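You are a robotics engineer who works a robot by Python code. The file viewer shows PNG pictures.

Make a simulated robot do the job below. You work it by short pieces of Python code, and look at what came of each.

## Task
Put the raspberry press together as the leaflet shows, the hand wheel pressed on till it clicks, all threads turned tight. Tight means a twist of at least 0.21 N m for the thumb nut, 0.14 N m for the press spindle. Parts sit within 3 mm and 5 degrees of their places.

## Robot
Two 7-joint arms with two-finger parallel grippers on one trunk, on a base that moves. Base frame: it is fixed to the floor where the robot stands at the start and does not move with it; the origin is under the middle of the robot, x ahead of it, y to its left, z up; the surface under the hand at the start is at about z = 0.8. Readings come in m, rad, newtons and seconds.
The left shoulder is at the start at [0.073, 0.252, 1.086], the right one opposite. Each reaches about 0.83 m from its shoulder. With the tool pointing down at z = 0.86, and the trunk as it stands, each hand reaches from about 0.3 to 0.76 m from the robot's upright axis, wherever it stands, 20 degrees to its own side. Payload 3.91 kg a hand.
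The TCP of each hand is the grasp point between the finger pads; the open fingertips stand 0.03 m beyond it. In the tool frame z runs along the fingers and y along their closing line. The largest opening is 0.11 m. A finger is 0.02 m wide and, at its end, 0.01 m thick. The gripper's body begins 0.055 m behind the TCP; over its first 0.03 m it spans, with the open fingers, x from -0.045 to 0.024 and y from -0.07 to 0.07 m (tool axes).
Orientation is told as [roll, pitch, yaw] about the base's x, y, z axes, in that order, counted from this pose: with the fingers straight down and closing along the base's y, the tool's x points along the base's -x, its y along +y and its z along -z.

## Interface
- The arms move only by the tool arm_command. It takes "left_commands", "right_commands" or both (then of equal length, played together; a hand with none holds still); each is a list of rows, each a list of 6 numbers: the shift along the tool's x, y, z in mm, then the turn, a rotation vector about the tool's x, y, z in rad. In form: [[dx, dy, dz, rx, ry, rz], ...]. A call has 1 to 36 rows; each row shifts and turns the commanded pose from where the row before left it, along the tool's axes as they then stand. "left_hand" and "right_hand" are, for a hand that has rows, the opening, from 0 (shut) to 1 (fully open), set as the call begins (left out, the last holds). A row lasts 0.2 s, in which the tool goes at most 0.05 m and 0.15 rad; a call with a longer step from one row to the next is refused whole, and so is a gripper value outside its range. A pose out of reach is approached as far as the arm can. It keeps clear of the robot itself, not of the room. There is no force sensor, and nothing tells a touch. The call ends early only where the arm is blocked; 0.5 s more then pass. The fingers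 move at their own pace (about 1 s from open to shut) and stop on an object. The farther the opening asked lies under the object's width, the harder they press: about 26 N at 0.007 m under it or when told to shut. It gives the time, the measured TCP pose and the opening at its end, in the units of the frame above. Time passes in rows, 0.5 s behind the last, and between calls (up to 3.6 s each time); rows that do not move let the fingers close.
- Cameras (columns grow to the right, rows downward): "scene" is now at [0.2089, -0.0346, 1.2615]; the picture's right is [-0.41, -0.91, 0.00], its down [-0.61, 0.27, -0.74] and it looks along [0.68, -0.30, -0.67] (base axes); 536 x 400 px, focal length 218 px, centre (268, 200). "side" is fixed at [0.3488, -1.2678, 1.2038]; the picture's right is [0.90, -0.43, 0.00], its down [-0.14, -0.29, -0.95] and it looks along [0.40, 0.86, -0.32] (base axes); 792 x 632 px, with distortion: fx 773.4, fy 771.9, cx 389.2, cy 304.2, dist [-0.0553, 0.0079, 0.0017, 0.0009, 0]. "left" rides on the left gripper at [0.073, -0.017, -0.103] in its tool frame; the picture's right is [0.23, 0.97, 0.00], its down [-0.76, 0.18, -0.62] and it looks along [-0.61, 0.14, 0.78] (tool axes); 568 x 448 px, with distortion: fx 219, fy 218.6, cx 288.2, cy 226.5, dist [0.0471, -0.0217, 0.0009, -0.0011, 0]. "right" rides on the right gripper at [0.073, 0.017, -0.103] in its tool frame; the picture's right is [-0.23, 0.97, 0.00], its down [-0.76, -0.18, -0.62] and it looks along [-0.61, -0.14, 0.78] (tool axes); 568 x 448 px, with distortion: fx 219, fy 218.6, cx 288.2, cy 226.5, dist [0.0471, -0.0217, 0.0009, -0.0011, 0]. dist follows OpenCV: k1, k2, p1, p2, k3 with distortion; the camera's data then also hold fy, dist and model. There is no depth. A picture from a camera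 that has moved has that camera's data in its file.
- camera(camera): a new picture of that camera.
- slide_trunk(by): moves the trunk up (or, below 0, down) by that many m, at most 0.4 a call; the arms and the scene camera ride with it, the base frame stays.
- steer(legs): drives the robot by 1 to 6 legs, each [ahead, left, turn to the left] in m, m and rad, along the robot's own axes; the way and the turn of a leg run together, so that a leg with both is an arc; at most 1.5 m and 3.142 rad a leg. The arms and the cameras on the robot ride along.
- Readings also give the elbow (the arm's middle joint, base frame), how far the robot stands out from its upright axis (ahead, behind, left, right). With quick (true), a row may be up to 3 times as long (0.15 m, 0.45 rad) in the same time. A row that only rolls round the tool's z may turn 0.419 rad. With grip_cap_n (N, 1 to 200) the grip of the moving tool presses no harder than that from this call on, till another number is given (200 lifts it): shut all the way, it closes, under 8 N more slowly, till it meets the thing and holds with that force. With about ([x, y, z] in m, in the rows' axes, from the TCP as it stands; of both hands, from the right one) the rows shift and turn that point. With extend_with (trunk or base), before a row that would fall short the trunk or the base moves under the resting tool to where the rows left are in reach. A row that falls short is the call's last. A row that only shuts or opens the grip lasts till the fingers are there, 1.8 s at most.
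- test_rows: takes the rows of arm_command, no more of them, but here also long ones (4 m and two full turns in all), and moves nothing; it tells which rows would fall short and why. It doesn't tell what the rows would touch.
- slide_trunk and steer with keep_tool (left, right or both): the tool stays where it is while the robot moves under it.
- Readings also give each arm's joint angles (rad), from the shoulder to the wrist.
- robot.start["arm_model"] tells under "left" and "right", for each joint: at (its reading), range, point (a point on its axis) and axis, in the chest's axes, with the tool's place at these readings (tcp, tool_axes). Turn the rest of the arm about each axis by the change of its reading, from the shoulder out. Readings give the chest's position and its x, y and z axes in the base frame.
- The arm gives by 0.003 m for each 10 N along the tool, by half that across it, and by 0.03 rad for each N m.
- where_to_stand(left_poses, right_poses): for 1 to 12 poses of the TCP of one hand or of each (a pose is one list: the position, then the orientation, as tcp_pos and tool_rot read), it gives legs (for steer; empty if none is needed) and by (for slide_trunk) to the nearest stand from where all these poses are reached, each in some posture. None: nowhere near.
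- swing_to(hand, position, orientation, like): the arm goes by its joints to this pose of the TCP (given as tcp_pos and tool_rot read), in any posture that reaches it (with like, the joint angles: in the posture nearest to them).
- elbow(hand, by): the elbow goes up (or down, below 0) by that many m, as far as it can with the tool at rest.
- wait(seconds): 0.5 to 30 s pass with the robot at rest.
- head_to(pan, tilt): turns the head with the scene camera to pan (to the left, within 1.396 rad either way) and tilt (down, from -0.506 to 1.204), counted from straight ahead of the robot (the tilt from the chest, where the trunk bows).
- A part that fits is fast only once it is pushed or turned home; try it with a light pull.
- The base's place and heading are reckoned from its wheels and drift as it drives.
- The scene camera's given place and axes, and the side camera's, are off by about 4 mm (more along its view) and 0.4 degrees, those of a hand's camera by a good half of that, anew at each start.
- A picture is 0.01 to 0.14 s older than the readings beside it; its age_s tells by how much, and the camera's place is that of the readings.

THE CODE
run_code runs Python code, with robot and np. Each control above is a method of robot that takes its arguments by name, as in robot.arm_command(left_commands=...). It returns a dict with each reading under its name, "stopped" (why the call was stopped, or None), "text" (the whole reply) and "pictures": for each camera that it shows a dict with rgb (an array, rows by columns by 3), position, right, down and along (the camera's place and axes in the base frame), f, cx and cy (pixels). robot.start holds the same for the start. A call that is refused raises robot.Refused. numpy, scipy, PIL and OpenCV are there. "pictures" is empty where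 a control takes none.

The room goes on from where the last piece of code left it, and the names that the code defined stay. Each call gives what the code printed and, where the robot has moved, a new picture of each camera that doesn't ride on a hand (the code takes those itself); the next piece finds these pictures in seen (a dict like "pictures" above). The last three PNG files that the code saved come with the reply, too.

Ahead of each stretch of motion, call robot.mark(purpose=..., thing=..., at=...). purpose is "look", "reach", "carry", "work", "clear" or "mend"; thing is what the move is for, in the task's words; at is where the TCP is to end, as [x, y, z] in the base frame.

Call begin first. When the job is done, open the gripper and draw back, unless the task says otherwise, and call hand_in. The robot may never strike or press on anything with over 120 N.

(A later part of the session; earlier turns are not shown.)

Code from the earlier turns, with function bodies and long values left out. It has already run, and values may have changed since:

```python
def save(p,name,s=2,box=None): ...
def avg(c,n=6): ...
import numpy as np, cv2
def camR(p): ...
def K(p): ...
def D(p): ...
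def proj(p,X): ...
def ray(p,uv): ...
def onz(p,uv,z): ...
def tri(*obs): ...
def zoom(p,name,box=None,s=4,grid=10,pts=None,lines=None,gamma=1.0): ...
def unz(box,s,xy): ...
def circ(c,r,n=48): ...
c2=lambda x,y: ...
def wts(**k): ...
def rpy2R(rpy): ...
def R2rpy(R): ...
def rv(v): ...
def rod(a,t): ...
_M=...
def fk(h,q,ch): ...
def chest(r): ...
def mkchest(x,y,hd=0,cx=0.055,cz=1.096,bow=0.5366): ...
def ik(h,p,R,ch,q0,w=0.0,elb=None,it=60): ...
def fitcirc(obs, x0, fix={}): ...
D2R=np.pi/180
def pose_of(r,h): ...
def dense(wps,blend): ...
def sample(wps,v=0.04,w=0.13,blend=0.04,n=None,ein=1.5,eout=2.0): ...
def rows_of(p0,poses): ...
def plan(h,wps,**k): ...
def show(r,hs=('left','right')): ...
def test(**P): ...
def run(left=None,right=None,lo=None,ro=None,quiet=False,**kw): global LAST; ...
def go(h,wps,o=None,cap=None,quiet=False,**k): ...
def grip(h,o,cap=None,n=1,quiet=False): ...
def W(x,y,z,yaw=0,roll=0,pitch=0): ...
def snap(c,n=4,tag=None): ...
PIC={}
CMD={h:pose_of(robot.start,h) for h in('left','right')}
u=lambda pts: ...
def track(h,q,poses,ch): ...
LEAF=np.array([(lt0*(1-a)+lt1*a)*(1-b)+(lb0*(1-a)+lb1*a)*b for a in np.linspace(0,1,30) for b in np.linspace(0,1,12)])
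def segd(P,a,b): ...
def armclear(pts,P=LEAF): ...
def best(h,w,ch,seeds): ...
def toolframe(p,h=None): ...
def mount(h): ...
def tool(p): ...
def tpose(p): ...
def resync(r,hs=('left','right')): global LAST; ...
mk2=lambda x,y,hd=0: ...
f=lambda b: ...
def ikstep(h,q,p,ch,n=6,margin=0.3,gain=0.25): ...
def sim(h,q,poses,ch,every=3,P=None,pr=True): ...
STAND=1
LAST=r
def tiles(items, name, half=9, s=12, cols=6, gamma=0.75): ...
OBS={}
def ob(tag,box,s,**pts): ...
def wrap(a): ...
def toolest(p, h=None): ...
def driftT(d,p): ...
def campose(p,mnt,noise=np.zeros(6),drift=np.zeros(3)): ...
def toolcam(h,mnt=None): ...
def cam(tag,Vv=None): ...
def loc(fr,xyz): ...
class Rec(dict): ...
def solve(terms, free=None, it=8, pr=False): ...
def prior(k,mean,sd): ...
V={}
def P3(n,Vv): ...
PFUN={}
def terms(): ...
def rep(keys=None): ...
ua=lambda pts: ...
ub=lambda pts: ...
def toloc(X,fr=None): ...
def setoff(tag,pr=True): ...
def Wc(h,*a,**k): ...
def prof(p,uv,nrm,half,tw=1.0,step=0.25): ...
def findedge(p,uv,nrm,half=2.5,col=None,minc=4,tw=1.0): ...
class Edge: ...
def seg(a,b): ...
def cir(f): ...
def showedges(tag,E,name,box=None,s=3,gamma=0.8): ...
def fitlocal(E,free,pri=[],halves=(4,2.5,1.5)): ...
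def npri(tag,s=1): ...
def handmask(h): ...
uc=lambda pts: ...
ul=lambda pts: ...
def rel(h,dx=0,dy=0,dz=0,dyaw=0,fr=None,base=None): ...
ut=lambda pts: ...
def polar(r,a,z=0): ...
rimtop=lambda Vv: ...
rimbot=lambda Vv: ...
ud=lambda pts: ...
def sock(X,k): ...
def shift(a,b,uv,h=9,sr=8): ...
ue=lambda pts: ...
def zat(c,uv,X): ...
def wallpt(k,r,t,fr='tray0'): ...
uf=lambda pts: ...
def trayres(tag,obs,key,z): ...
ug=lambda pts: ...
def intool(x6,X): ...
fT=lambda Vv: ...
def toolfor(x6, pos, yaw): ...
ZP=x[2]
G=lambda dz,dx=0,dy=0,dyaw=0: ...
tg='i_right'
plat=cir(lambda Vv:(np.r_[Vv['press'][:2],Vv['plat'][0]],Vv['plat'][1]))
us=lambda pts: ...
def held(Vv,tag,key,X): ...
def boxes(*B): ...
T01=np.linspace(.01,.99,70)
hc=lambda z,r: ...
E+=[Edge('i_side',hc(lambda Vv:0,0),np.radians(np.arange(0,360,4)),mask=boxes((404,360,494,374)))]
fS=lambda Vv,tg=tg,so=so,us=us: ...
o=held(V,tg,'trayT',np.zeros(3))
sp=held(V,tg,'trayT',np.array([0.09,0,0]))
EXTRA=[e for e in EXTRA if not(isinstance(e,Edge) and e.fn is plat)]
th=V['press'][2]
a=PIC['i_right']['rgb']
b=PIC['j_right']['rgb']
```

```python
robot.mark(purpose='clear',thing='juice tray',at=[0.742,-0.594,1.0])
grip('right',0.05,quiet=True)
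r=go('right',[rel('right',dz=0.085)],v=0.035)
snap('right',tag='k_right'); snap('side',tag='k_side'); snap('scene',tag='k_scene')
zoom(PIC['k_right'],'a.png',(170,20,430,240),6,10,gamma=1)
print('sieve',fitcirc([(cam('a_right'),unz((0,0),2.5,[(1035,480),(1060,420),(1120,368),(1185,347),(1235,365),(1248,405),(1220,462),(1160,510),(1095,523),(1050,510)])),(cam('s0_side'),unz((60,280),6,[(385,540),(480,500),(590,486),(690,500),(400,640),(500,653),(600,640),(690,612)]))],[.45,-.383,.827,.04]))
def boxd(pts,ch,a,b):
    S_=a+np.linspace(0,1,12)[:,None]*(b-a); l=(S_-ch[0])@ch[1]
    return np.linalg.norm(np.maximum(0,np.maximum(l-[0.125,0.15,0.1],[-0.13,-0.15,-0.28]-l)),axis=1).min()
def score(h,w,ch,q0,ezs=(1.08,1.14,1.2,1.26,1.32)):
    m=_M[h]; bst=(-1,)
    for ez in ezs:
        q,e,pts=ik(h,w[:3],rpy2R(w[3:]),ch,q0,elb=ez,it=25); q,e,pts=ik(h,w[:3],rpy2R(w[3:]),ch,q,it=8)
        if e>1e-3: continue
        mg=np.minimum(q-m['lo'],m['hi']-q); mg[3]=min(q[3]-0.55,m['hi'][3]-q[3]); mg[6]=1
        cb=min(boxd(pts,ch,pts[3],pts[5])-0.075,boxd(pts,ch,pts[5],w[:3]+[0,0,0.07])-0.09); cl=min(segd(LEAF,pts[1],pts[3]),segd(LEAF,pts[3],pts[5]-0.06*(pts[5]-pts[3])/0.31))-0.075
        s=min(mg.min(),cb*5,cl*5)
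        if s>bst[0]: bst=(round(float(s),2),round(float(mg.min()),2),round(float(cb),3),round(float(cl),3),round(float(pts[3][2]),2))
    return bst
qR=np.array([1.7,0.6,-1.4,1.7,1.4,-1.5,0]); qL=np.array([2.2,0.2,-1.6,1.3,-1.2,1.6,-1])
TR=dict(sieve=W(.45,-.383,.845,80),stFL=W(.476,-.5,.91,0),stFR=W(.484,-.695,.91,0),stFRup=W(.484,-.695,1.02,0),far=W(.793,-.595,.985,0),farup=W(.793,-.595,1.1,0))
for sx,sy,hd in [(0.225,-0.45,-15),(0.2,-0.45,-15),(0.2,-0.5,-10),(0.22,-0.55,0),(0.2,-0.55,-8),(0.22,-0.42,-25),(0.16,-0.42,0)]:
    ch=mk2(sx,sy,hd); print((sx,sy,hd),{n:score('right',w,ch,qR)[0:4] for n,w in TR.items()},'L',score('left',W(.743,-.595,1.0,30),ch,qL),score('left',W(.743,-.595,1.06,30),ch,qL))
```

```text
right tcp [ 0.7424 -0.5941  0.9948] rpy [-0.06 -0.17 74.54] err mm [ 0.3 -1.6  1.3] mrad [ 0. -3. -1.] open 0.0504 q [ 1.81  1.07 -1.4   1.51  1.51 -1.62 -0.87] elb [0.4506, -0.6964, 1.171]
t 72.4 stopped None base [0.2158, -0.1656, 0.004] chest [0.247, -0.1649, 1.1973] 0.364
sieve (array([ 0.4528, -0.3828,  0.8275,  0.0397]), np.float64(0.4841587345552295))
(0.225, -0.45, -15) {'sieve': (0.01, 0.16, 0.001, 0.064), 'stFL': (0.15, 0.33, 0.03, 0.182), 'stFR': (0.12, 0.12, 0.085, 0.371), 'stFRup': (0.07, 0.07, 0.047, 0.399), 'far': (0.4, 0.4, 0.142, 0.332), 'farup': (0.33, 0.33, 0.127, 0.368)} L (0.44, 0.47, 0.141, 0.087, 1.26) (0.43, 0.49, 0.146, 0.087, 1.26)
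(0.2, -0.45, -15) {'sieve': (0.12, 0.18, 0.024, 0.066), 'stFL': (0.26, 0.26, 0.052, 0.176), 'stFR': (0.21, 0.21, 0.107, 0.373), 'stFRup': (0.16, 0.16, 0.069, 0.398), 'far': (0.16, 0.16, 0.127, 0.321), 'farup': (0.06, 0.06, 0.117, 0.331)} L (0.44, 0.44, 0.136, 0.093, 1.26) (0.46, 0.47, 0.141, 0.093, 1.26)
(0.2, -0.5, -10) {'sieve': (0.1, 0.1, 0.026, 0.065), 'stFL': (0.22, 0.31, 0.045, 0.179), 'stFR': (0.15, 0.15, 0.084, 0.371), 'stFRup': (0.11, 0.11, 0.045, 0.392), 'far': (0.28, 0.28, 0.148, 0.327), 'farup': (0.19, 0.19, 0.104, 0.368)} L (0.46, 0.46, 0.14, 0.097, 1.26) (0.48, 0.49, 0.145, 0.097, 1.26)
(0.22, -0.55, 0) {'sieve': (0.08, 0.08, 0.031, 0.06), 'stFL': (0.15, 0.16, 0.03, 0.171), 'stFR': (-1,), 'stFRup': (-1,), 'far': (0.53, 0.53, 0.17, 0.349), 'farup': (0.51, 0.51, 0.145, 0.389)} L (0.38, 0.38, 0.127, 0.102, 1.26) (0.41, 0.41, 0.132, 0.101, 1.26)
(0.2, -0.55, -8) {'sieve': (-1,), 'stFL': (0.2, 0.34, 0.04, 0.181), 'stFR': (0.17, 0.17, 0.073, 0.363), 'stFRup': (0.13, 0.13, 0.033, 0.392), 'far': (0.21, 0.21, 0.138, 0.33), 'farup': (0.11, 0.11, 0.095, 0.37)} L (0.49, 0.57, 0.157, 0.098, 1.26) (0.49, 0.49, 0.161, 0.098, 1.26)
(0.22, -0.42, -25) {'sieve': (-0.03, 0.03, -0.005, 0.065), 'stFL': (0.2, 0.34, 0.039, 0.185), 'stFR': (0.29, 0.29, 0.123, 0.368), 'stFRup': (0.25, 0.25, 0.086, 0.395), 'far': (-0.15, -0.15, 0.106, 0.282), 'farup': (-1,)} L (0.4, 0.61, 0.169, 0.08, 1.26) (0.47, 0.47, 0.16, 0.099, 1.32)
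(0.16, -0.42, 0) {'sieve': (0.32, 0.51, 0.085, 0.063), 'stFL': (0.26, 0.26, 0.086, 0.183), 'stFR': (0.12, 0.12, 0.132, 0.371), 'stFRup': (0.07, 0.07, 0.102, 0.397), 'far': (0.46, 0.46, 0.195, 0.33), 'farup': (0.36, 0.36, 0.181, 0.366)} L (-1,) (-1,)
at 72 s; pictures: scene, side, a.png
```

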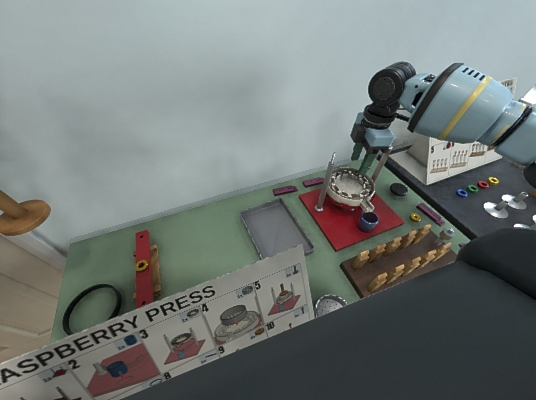

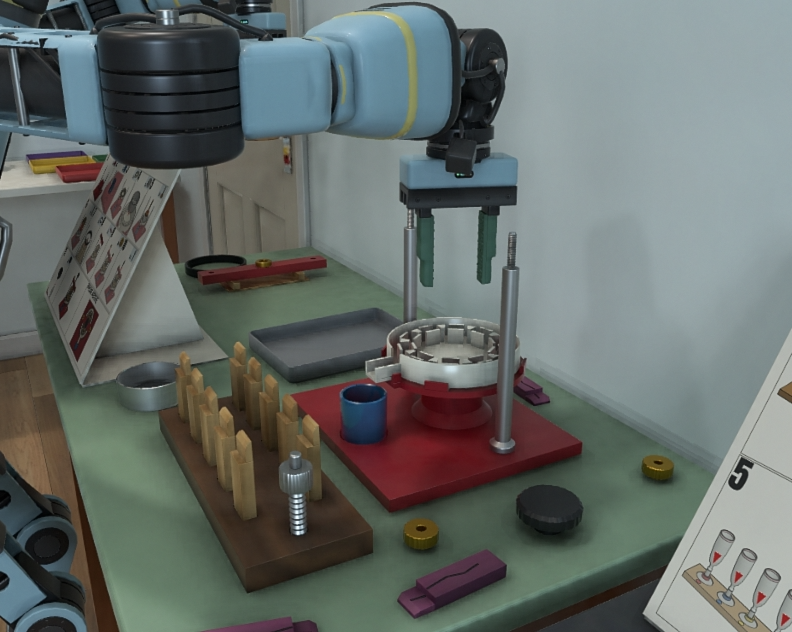

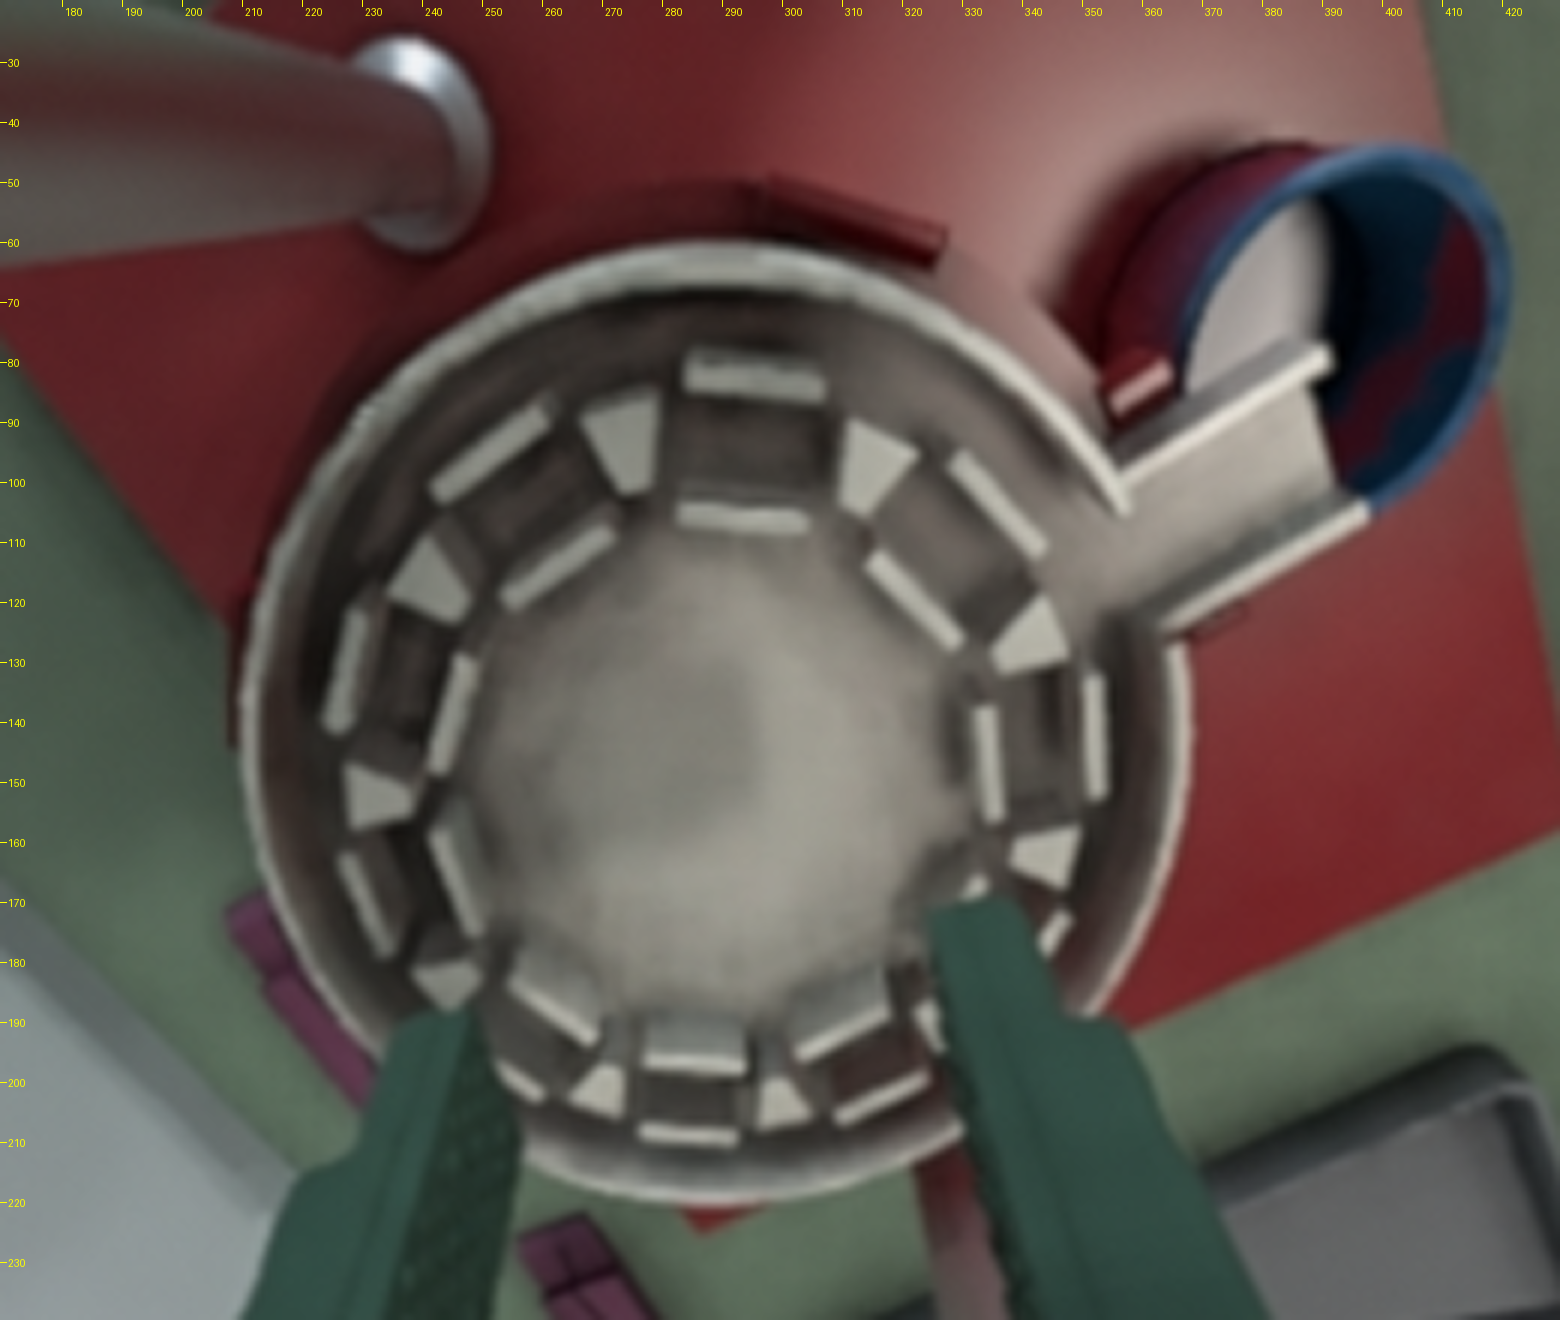

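```python
V['tray']=np.r_[V['press'][:2],V['press'][2]+np.pi]; V['zp']=np.array([0.8724])
for k in range(10):
    PFUN['ti%d'%k]=lambda Vv,k=k:loc(Vv['tray'],polar(Vv['tdim'][0],18+36*k,Vv['zp'][0]+Vv['tdim'][2]))
    PFUN['to%d'%k]=lambda Vv,k=k:loc(Vv['tray'],polar(Vv['tdim'][1],18+36*k,Vv['zp'][0]+Vv['tdim'][2]))
ob('k_right',(170,20),6,to0=(998,505),to1=(754,382),to2=(491,456),to3=(345,672),to4=(367,905),to6=(688,1135),to7=(881,1097),to9=(1095,737),ti0=(914,602),ti1=(742,518),ti2=(558,568),ti3=(451,715),ti4=(457,882),ti5=(555,1012),ti6=(694,1064),ti7=(842,1033),ti9=(989,764),baseBL=(703,1236))
ob('k_side',(330,290),7,ti1=(844,476),ti6=(880,272),to6=(885,244),ti2=(1022,465),ti0=(677,447))
tg='k_right'; npri(tg)
E=[Edge(tg,seg('baseFL','baseFR'),T01,mask=boxes((400,4,415,40),(415,90,445,150))),Edge(tg,seg('baseFL','baseBL'),T01,mask=boxes((364,150,432,195))),Edge(tg,seg('baseBR','baseBL'),T01,mask=boxes((160,70,203,118)))]
for hf in (3,2):
    for e in E: e.find(hf)
    solve(terms()+E,pr=True,it=3)
EXTRA+=E; print([(len(e.t),e.res().std().round(2)) for e in E])
rep(['m_right','press','tray','zp','tdim','n_k_right']); print(toloc(np.r_[V['tray'][:2],0]),np.degrees(V['tray'][2]-V['press'][2])); setoff(tg)
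for (t,n),uv in OBS.items():
    e=proj(cam(t),P3(n,V))-uv
    if np.abs(e).max()>0.9: print(t,n,e)
TR=dict(sieve=W(.453,-.383,.845,80),stFR=W(.484,-.695,.95,0),far=W(.793,-.595,1.07,0))
res=[]
for sx in (0.18,0.195,0.21):
  for sy in (-0.44,-0.47,-0.5):
    for hd in (-5,-10,-15):
      ch=mk2(sx,sy,hd); s=[score('right',w,ch,qR,(1.14,1.2,1.26))[0] for w in TR.values()]+[score('left',W(.743,-.595,1.03,30),ch,qL,(1.2,1.26))[0]]
      res.append((min(s),sx,sy,hd,s))
for r_ in sorted(res,reverse=True)[:8]: print(r_)
```

```text
cost 147.2 n 705 unknown 183
cost 147.3 n 705 unknown 183
[(29, np.float64(0.16)), (29, np.float64(0.08)), (16, np.float64(0.13))]
m_right [ 0.0012  0.0007 -0.0009 -0.0005 -0.0008 -0.0049] +- [0.4 0.3 0.5 1.4 1.1 1.2]
press [ 0.743  -0.5952  0.0486] +- [0.8 0.6 1.7]
tray [ 0.7435 -0.5945  3.1899] +- [0.7 0.7 2.6]
zp [0.874] +- [0.7]
tdim [0.0429 0.0585 0.0201 0.0724 0.023 ] +- [0.1 0.2 0.4 0.5 0.9]
n_k_right [-0.0004 -0.0001 -0.0001  0.0001  0.0004 -0.0003] +- [0.4 0.5 0.4 1.  0.9 0.9]
[0.0004 0.0006 0.    ] 179.98581825953394
off right [ 0.4 -4.3  0.5  0.4 -1.1  0.2]
s0_side baseFL [-1.3539  0.3561]
s0_side baseFRb [-0.4505  1.3185]
s0_right rackBL [0.2436 0.9267]
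s1_right wheel [0.2099 1.8551]
s1_scene rackBL [-0.4707 -1.1991]
(0.16, 0.18, -0.44, -10, [0.22, 0.16, 0.16, 0.23])
(0.12, 0.195, -0.47, -10, [0.12, 0.12, 0.26, 0.37])
(0.11, 0.195, -0.44, -10, [0.21, 0.11, 0.32, 0.29])
(0.11, 0.18, -0.5, -5, [0.12, 0.11, 0.26, 0.3])
(0.1, 0.21, -0.44, -15, [0.1, 0.14, 0.25, 0.44])
(0.09, 0.18, -0.47, -5, [0.21, 0.09, 0.33, 0.2])
(0.09, 0.18, -0.47, -10, [0.13, 0.17, 0.09, 0.34])
(0.07, 0.21, -0.47, -10, [0.11, 0.07, 0.4, 0.4])
at 72 s; pictures: none, as the robot has not moved
```

```python
def legto(x,y,hd):
    bx,by=LAST['robot x, y, heading'][:2]; ca=np.array(LAST['chest axes']); h0=np.arctan2(-ca[1][0],ca[1][1]); d=V['d_%d'%STAND]
    th_=hd*D2R-h0-d[2]; dd=rv([0,0,-h0-d[2]])[:2,:2]@np.array([x-bx-d[0],y-by-d[1]])
    if abs(th_)>1e-3: dd=rv([0,0,-th_/2])[:2,:2]@dd*(th_/2)/np.sin(th_/2)
    return [float(dd[0]),float(dd[1]),float(th_)]
def sync(r,hs=('left','right')):
    global LAST
    LAST=r
    for h in hs:
        m=toolest(snap(h,1)); m[5]+=2*np.pi*np.round((CMD[h][5]-m[5])/(2*np.pi)); CMD[h]=m
lg=legto(0.185,-0.44,-11); print(lg)
robot.mark(purpose='reach',thing='sieve',at=[0.453,-0.383,0.93])
r=robot.steer(legs=[lg],keep_tool='right'); print(r['text']); STAND=2; V['d_2']=V['d_1'].copy(); sync(r)
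for c_ in ('left','right','scene','side'): snap(c_,tag='s2_'+c_)
print(CMD)
zoom(PIC['s2_left'],'a.png',None,2.5,50,gamma=0.8);zoom(PIC['s2_right'],'b.png',(170,20,430,240),6,10,gamma=1)
```

```text
[-0.005167329695605558, -0.2736862510675924, -0.19164098783303343]
clock: 78.3
left_tcp_pos: [0.7661, -0.2428, 1.1589]
left_tool_rot: [0.0, -0.004, 0.322]
left_opening: 0.0211
left_joint angles: [2.239, 0.82, -1.539, 1.506, -1.384, 1.831, -1.904]
left_elbow: [0.5619, -0.0267, 1.2626]
right_tcp_pos: [0.7406, -0.5965, 0.9957]
right_tool_rot: [-0.002, -0.002, 1.29]
right_opening: 0.0504
right_joint angles: [1.864, 0.197, -1.452, 1.19, 1.463, -1.639, -0.506]
right_elbow: [0.5024, -0.791, 1.1659]
trunk travel left (down, up): [-0.447, 0.067]
robot x, y, heading: [0.1848, -0.4339, -0.204]
stands out: [0.633, 0.28, 0.544, 0.359]
chest position: [0.2149, -0.4412, 1.197]
chest axes: [[0.9142, -0.1864, -0.3598], [0.1998, 0.9798, -0.0001], [0.3526, -0.0717, 0.933]]
head pan, tilt: [-0.351, 0.85]
{'left': array([ 0.766 , -0.2426,  1.159 ,  0.0003, -0.0046,  0.3217]), 'right': array([ 0.7405, -0.596 ,  0.9948, -0.002 , -0.0012,  1.2902])}
at 78 s; pictures: scene, side, a.png, b.png
```

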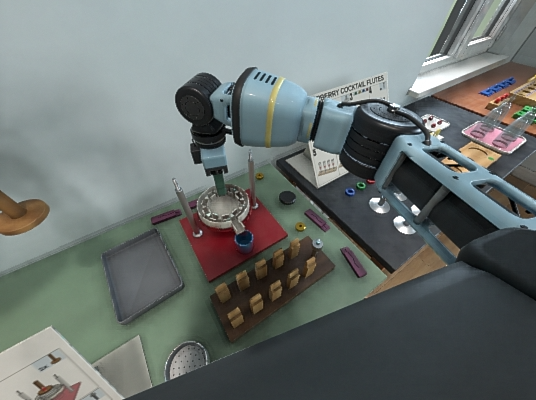

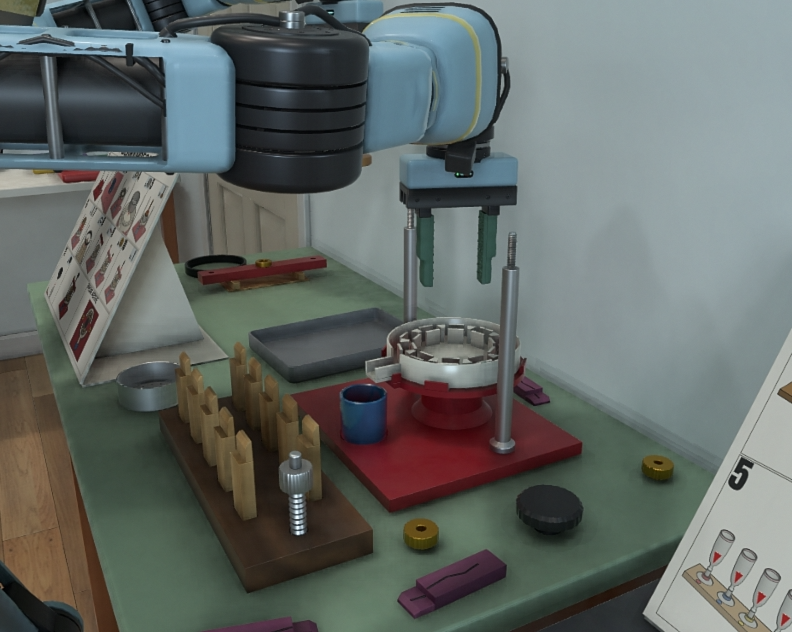

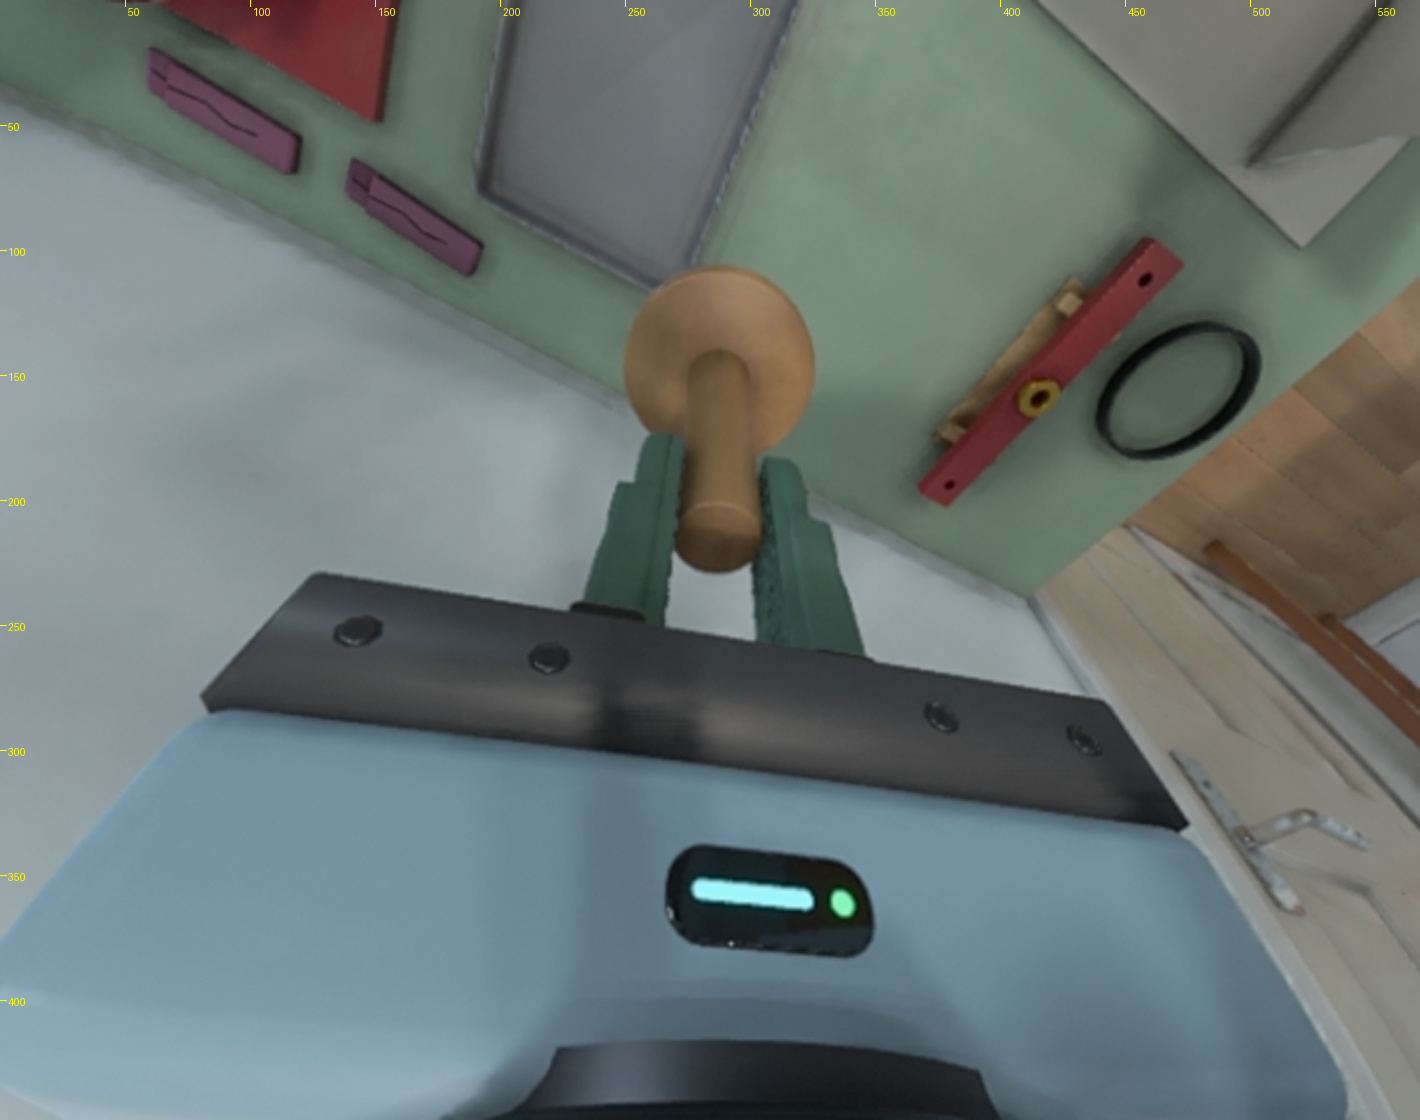

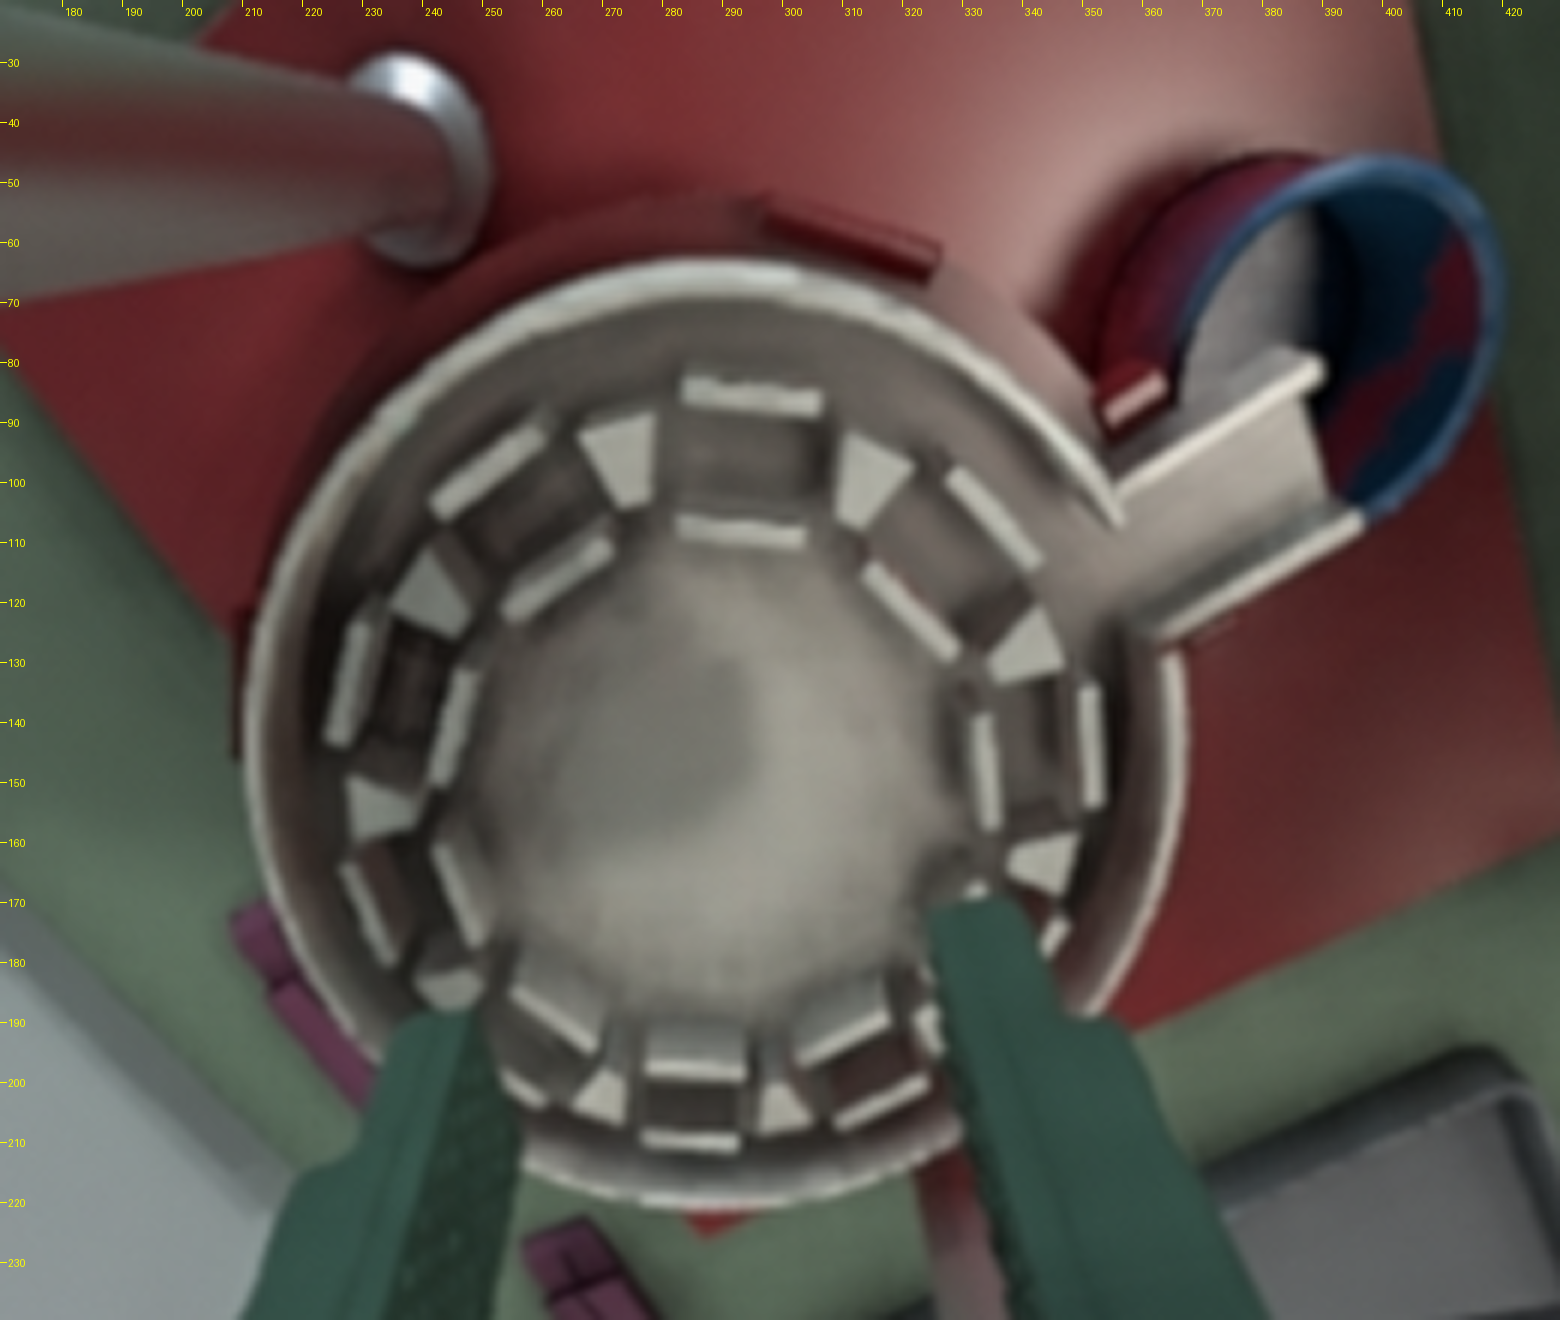

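```python
ob('s2_right',(170,20),6,to0=(994,519),to1=(751,395),to2=(490,470),to3=(348,683),to4=(369,913),to6=(690,1140),to7=(881,1102),to9=(1092,746),ti0=(910,612),ti1=(741,531),ti2=(557,579),ti3=(453,726),ti4=(459,892),ti5=(557,1019),ti6=(695,1071),ti7=(842,1037),ti9=(987,771),baseBL=(706,1240))
ob('s2_left',(0,0),2.5,baseBL=(376,122),beamF=(1145,279),beamB=(949,485),bush=(1040,399))
tg='s2_right'; npri(tg)
solve(terms(),pr=True,it=4)
E=[Edge(tg,seg('baseFL','baseFR'),T01,mask=boxes((400,4,415,40),(415,90,445,150))),Edge(tg,seg('baseFL','baseBL'),T01,mask=boxes((364,150,432,195))),Edge(tg,seg('baseBR','baseBL'),T01,mask=boxes((160,74,203,118)))]
for e in E: e.find(2.5)
EXTRA+=E; solve(terms(),pr=True,it=3); rep(['d_2','n_s2_right','n_s2_left','press','tray','zp']); setoff('s2_right'); setoff('s2_left')
sv,e=fitcirc([(cam('a_right'),unz((0,0),2.5,[(1035,480),(1060,420),(1120,368),(1185,347),(1235,365),(1248,405),(1220,462),(1160,510),(1095,523),(1050,510)])),(cam('s0_side'),unz((60,280),6,[(385,540),(480,500),(590,486),(690,500),(400,640),(500,653),(600,640),(690,612)]))],[.45,-.383,.827,.04]); print(sv,e)
ch=chest(LAST)
for yw in (75,45):
    pr=plan('right',[Wc('right',0.62,-0.55,0.99,75),Wc('right',sv[0],sv[1]-0.02,0.975,yw),Wc('right',sv[0],sv[1],0.90,yw),Wc('right',sv[0],sv[1],0.84,yw)],blend=[0.1,0.05,0.02])
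    sim('right',LAST['right_joint angles'],pr,ch); test(right=pr)
```

```text
cost 161.7 n 764 unknown 198
cost 163.4 n 838 unknown 198
d_2 [ 0.0006 -0.0045  0.005 ] +- [0.8 1.3 2. ]
n_s2_right [-0.0002 -0.0003 -0.0003 -0.0001  0.0003 -0.    ] +- [0.6 0.6 0.4 0.9 0.9 0.9]
n_s2_left [ 0.0002  0.0003  0.0006  0.0002 -0.0002  0.0002] +- [0.6 0.6 0.6 0.9 1.  1. ]
press [ 0.7432 -0.595   0.0489] +- [0.7 0.6 1.7]
tray [ 0.7435 -0.5944  3.1886] +- [0.7 0.7 2.2]
zp [0.8738] +- [0.7]
off right [ 1.2 -2.  -0.3  0.3  0.2  5. ]
off left [-0.2 -1.4  0.6  0.2 -0.2  5.2]
[ 0.4531 -0.3824  0.8271  0.0397] 0.47267097067879144
  2 [ 0.66  -0.561  0.991] 74 q [ 1.83  0.28 -1.45  1.57  1.47 -1.66 -0.21] elb [ 0.49  -0.818  1.158] err 0.0 clear 0.312
  5 [ 0.563 -0.498  0.985] 75 q [ 1.8   0.21 -1.47  1.88  1.46 -1.67  0.15] elb [ 0.497 -0.798  1.146] err 0.0 clear 0.224
  8 [ 0.475 -0.421  0.976] 75 q [ 1.77 -0.01 -1.52  1.99  1.43 -1.69  0.48] elb [ 0.511 -0.726  1.134] err 0.0 clear 0.159
  11 [ 0.452 -0.38   0.879] 75 q [ 1.62 -0.12 -1.73  1.87  1.23 -1.56  0.51] elb [ 0.499 -0.685  1.083] err 0.0 clear 0.097
  13 [ 0.452 -0.38   0.84 ] 75 q [ 1.56 -0.12 -1.8   1.82  1.17 -1.5   0.49] elb [ 0.492 -0.685  1.064] err 0.0 clear 0.085
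  min clear 0.085 max err 0.0
right 14 every row is in reach
  2 [ 0.66  -0.561  0.991] 73 q [ 1.83  0.28 -1.45  1.57  1.47 -1.66 -0.19] elb [ 0.49  -0.818  1.158] err 0.0 clear 0.312
  5 [ 0.563 -0.498  0.985] 64 q [ 1.79  0.21 -1.47  1.88  1.46 -1.68  0.33] elb [ 0.497 -0.798  1.145] err 0.0 clear 0.224
  8 [ 0.475 -0.421  0.976] 49 q [ 1.75 -0.01 -1.51  1.99  1.42 -1.71  0.93] elb [ 0.51  -0.725  1.129] err 0.0 clear 0.159
  11 [ 0.452 -0.38   0.879] 45 q [ 1.6  -0.12 -1.71  1.87  1.22 -1.58  1.03] elb [ 0.497 -0.686  1.077] err 0.0 clear 0.097
  13 [ 0.452 -0.38   0.84 ] 45 q [ 1.55 -0.12 -1.78  1.82  1.15 -1.52  1.  ] elb [ 0.49  -0.685  1.059] err 0.0 clear 0.085
  min clear 0.085 max err 0.0
right 14 every row is in reach
at 78 s; pictures: scene, side
```

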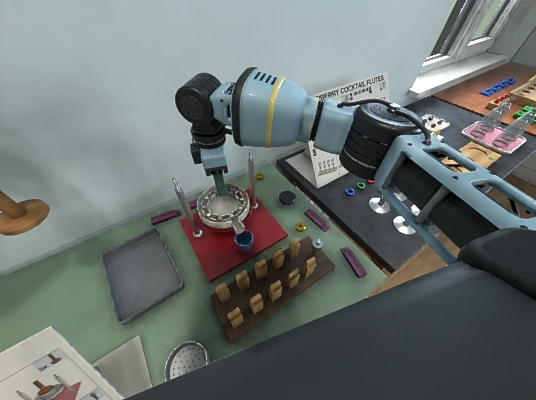

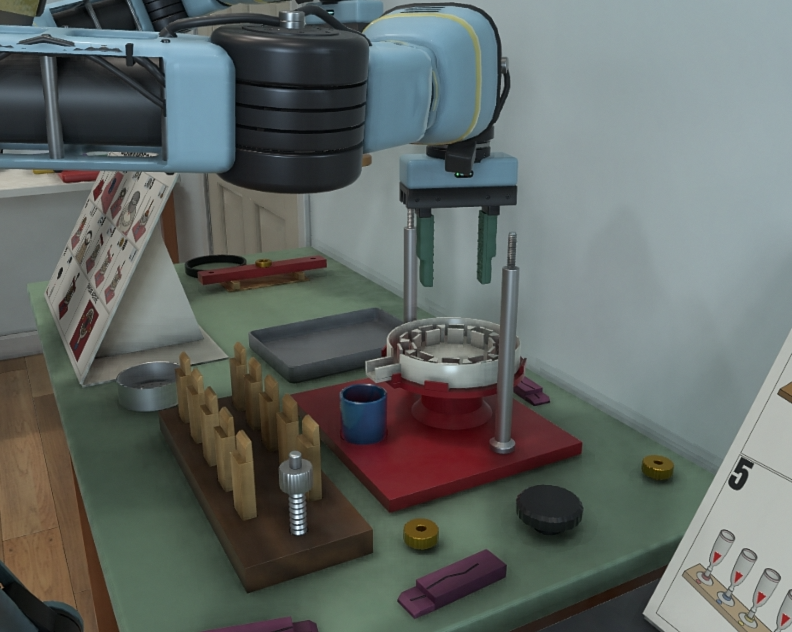

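```python
pr=plan('right',[Wc('right',0.62,-0.55,0.99,75),Wc('right',sv[0],sv[1]-0.01,0.975,75),Wc('right',sv[0],sv[1],0.885,75)],blend=[0.1,0.05])
r=run(right=pr,ro=0.04)
for c_ in ('right','side','scene'): snap(c_,tag='m_'+c_)
zoom(PIC['m_right'],'a.png',None,2.7,50,gamma=0.9); zoom(PIC['m_right'],'b.png',(220,70,360,210),8,10,gamma=0.9)
```

```text
right tcp [ 0.4525 -0.3809  0.886 ] rpy [ 0.   -0.06 74.83] err mm [ 0.5 -0.5  0.7] mrad [ 0. -1.  2.] open 0.0406 q [ 1.64 -0.12 -1.71  1.89  1.25 -1.57  0.52] elb [0.5028, -0.6851, 1.0859]
t 81.3 stopped None base [0.1848, -0.4339, -0.204] chest [0.2152, -0.4413, 1.1965] 0.369
at 81 s; pictures: scene, side, a.png, b.png
```

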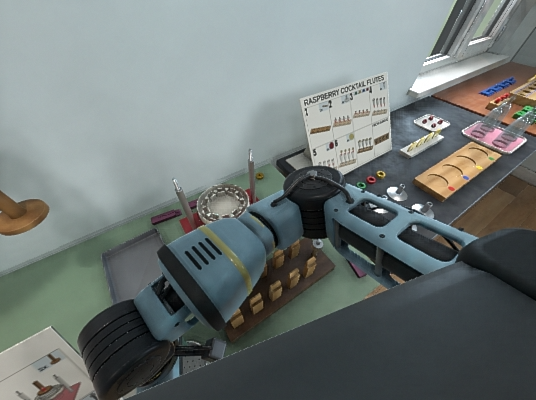

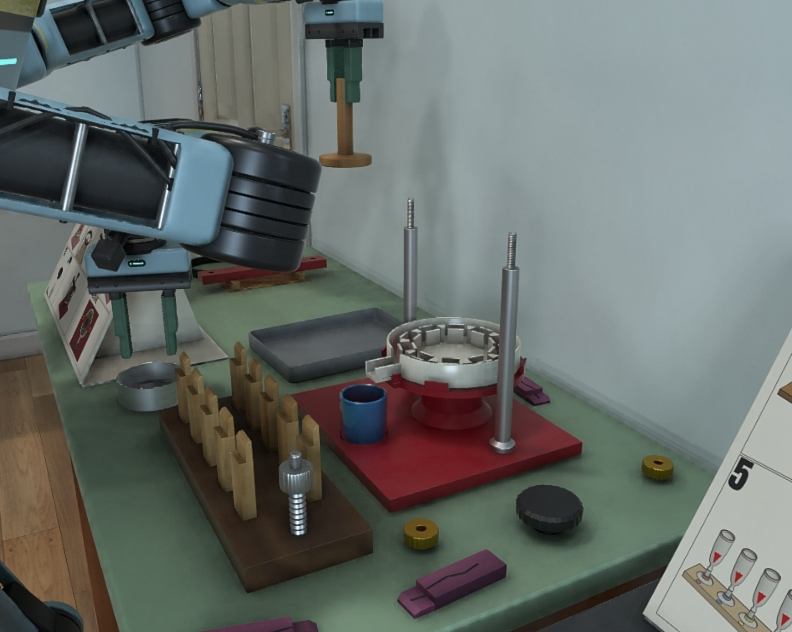

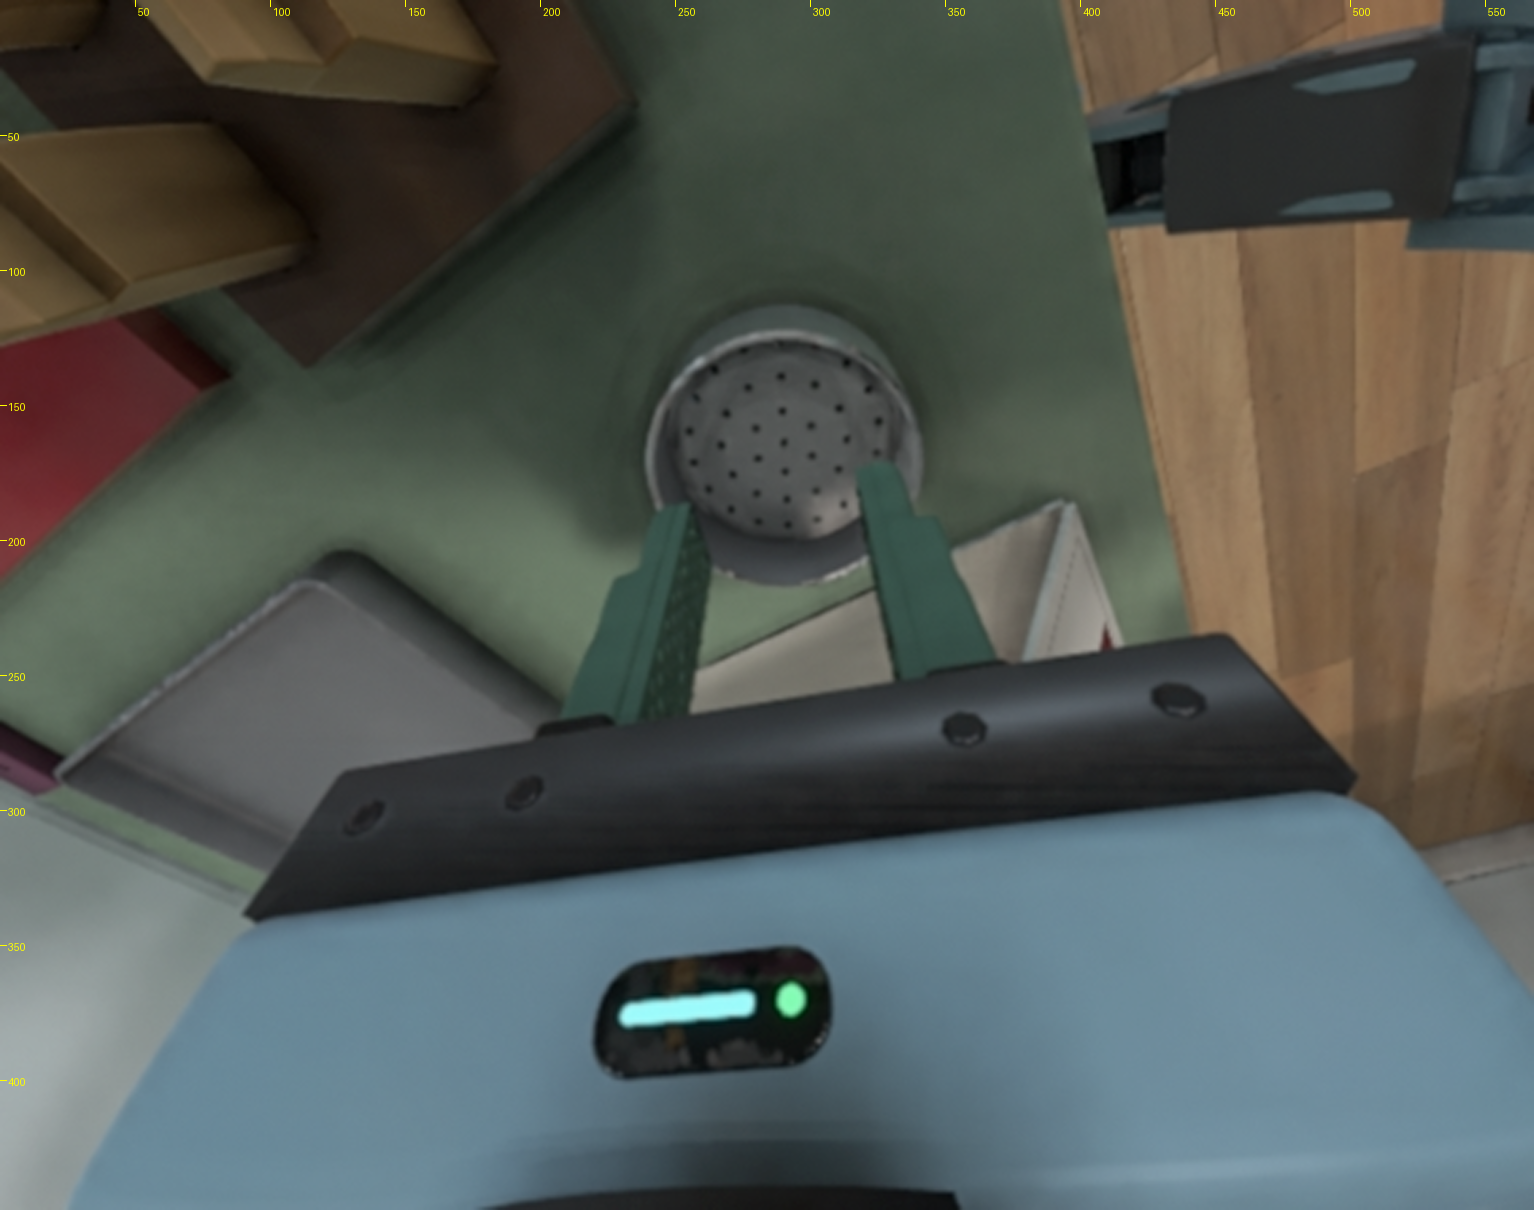

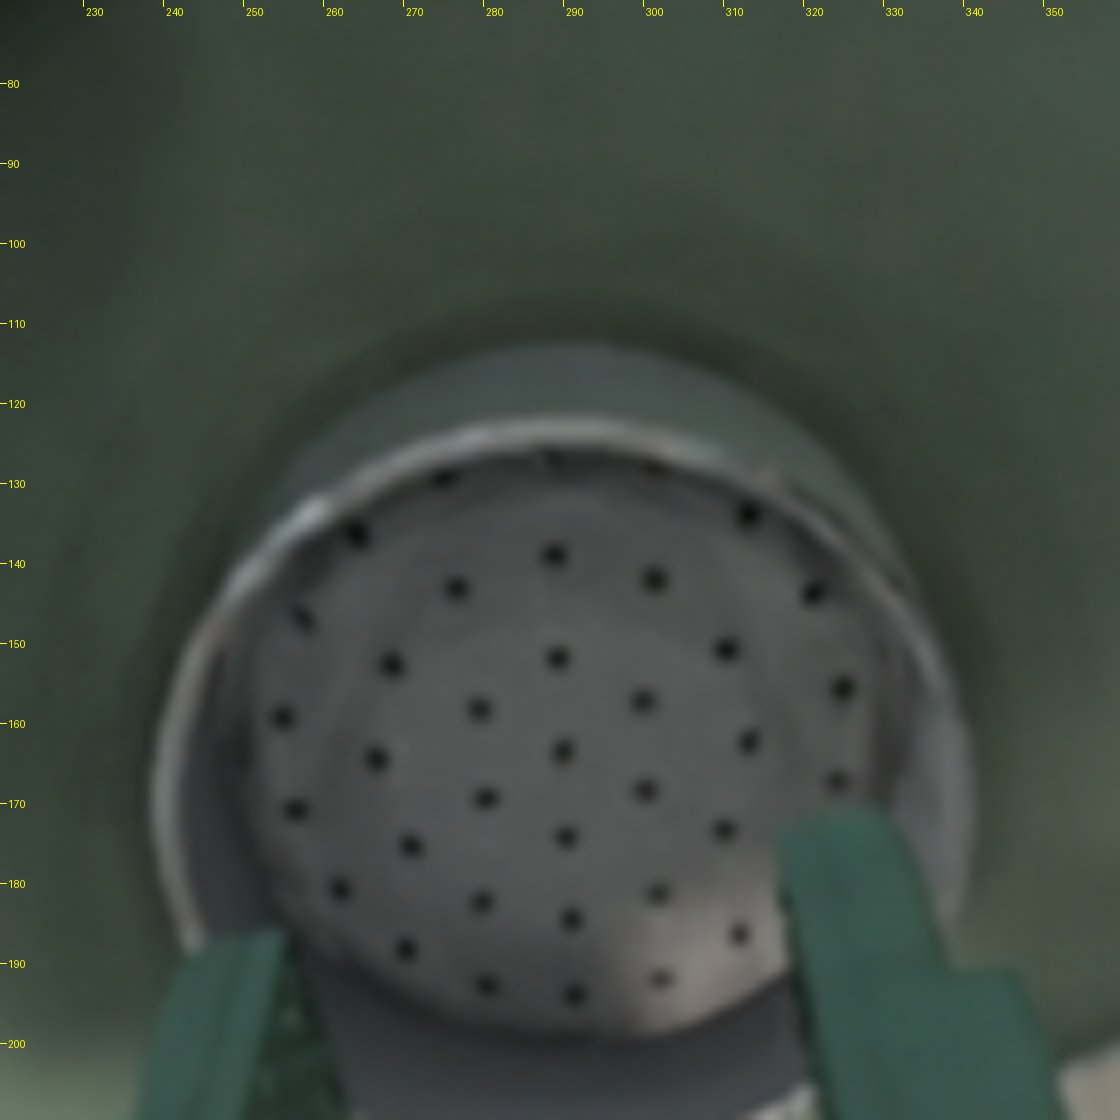

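```python
tg='m_right'; npri(tg)
ob(tg,(0,0),2.7,rackBL=(307,368),baseFL=(201,391),baseFLb=(232,377),rackFLb=(638,104))
solve(terms(),pr=True,it=3); setoff(tg); rep(['d_2','n_m_right'])
cM=cam(tg); um=lambda pts:unz((220,70),8,pts)
rimM=um([(150,800),(180,930),(170,670),(240,565),(380,462),(560,417),(720,450),(850,535),(945,670),(977,800),(958,915)])
sv,e=fitcirc([(cM,rimM),(cam('s0_side'),unz((60,280),6,[(385,540),(480,500),(590,486),(690,500),(400,640),(500,653),(600,640),(690,612)]))],[.45,-.383,.827,.04]); print('rim',sv,e)
bt,e=fitcirc([(cM,um([(300,455),(420,372),(570,340),(720,375),(830,455)]))],[.45,-.383,.799,.039],{'z':V['zt'][0],'x':sv[0],'y':sv[1]}); print('bottom',bt,e)
print('centre hole z',zat(cM,um((564,750)),sv), onz(cM,um((564,750)),0.802), cM['tool'][0])
print('inner',fitcirc([(cM,um([(178,800),(215,650),(330,520),(560,446),(780,505)]))],sv,{'z':sv[2],'x':sv[0],'y':sv[1]}))
```

```text
cost 171.7 n 852 unknown 204
off right [ 1.3 -4.5  0.2  0.2  0.2  7.6]
d_2 [ 0.0011 -0.0049  0.0052] +- [0.7 1.  1.7]
n_m_right [ 0.0004 -0.0003  0.0001  0.      0.     -0.0001] +- [0.5 0.5 0.5 1.  1.  0.9]
rim [ 0.4535 -0.3823  0.8272  0.0406] 0.41226510522683024
bottom [ 0.4535 -0.3823  0.7986  0.0408] 0.30479581149414325
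centre hole z (np.float64(0.7993), np.float64(0.38)) [ 0.4527 -0.3831  0.802 ] [ 0.4533 -0.3848  0.8855]
code8:13: RuntimeWarning: invalid value encountered in divide
  t=c[k+1]-c[k]; t/=np.linalg.norm(t,axis=1)[:,None]
inner (array([ 0.4535, -0.3823,  0.8272,  0.0384]), np.float64(0.3630104484641191))
at 81 s; pictures: none, as the robot has not moved
```

```python
robot.mark(purpose='reach',thing='sieve',at=[0.453,-0.383,0.836])
r=go('right',[Wc('right',0.453,-0.3828,0.86,75),Wc('right',0.453,-0.3828,0.836,75)],v=0.02,blend=0.01)
r=grip('right',0.072)
snap('right',tag='n_right')
robot.mark(purpose='carry',thing='sieve',at=[0.7435,-0.5944,0.917])
r=go('right',[rel('right',dz=0.04)],v=0.02,eout=1)
snap('right',tag='o_right')
zoom(PIC['n_right'],'a.png',(200,90,380,260),6,10,gamma=0.8); zoom(PIC['o_right'],'b.png',(200,90,380,260),6,10,gamma=0.8)
```

```text
right tcp [ 0.4509 -0.3793  0.8368] rpy [ 0.   -0.17 74.94] err mm [-0.8 -1.   1. ] mrad [ 0. -3.  7.] open 0.0406 q [ 1.56 -0.12 -1.8   1.82  1.16 -1.5   0.49] elb [0.4935, -0.6824, 1.0598]
t 82.8 stopped None base [0.1848, -0.4339, -0.204] chest [0.2151, -0.4414, 1.1965] 0.369
right tcp [ 0.4509 -0.3793  0.8367] rpy [-0.11 -0.11 74.37] err mm [-0.8 -1.   0.9] mrad [-2. -2. -3.] open 0.0565 q [ 1.56 -0.12 -1.8   1.82  1.16 -1.5   0.5 ] elb [0.4928, -0.6854, 1.0621]
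t 87.9 stopped None base [0.1848, -0.4339, -0.204] chest [0.2151, -0.4414, 1.1965] 0.369
right tcp [ 0.4523 -0.3801  0.8767] rpy [ 0.   -0.23 74.37] err mm [ 0.6 -1.8  0.9] mrad [ 0. -4. -3.] open 0.0565 q [ 1.61 -0.12 -1.72  1.87  1.22 -1.57  0.52] elb [0.5018, -0.6866, 1.0788]
t 91.2 stopped None base [0.1848, -0.4339, -0.204] chest [0.2151, -0.4414, 1.1965] 0.369
at 93 s; pictures: scene, side, a.png, b.png
```

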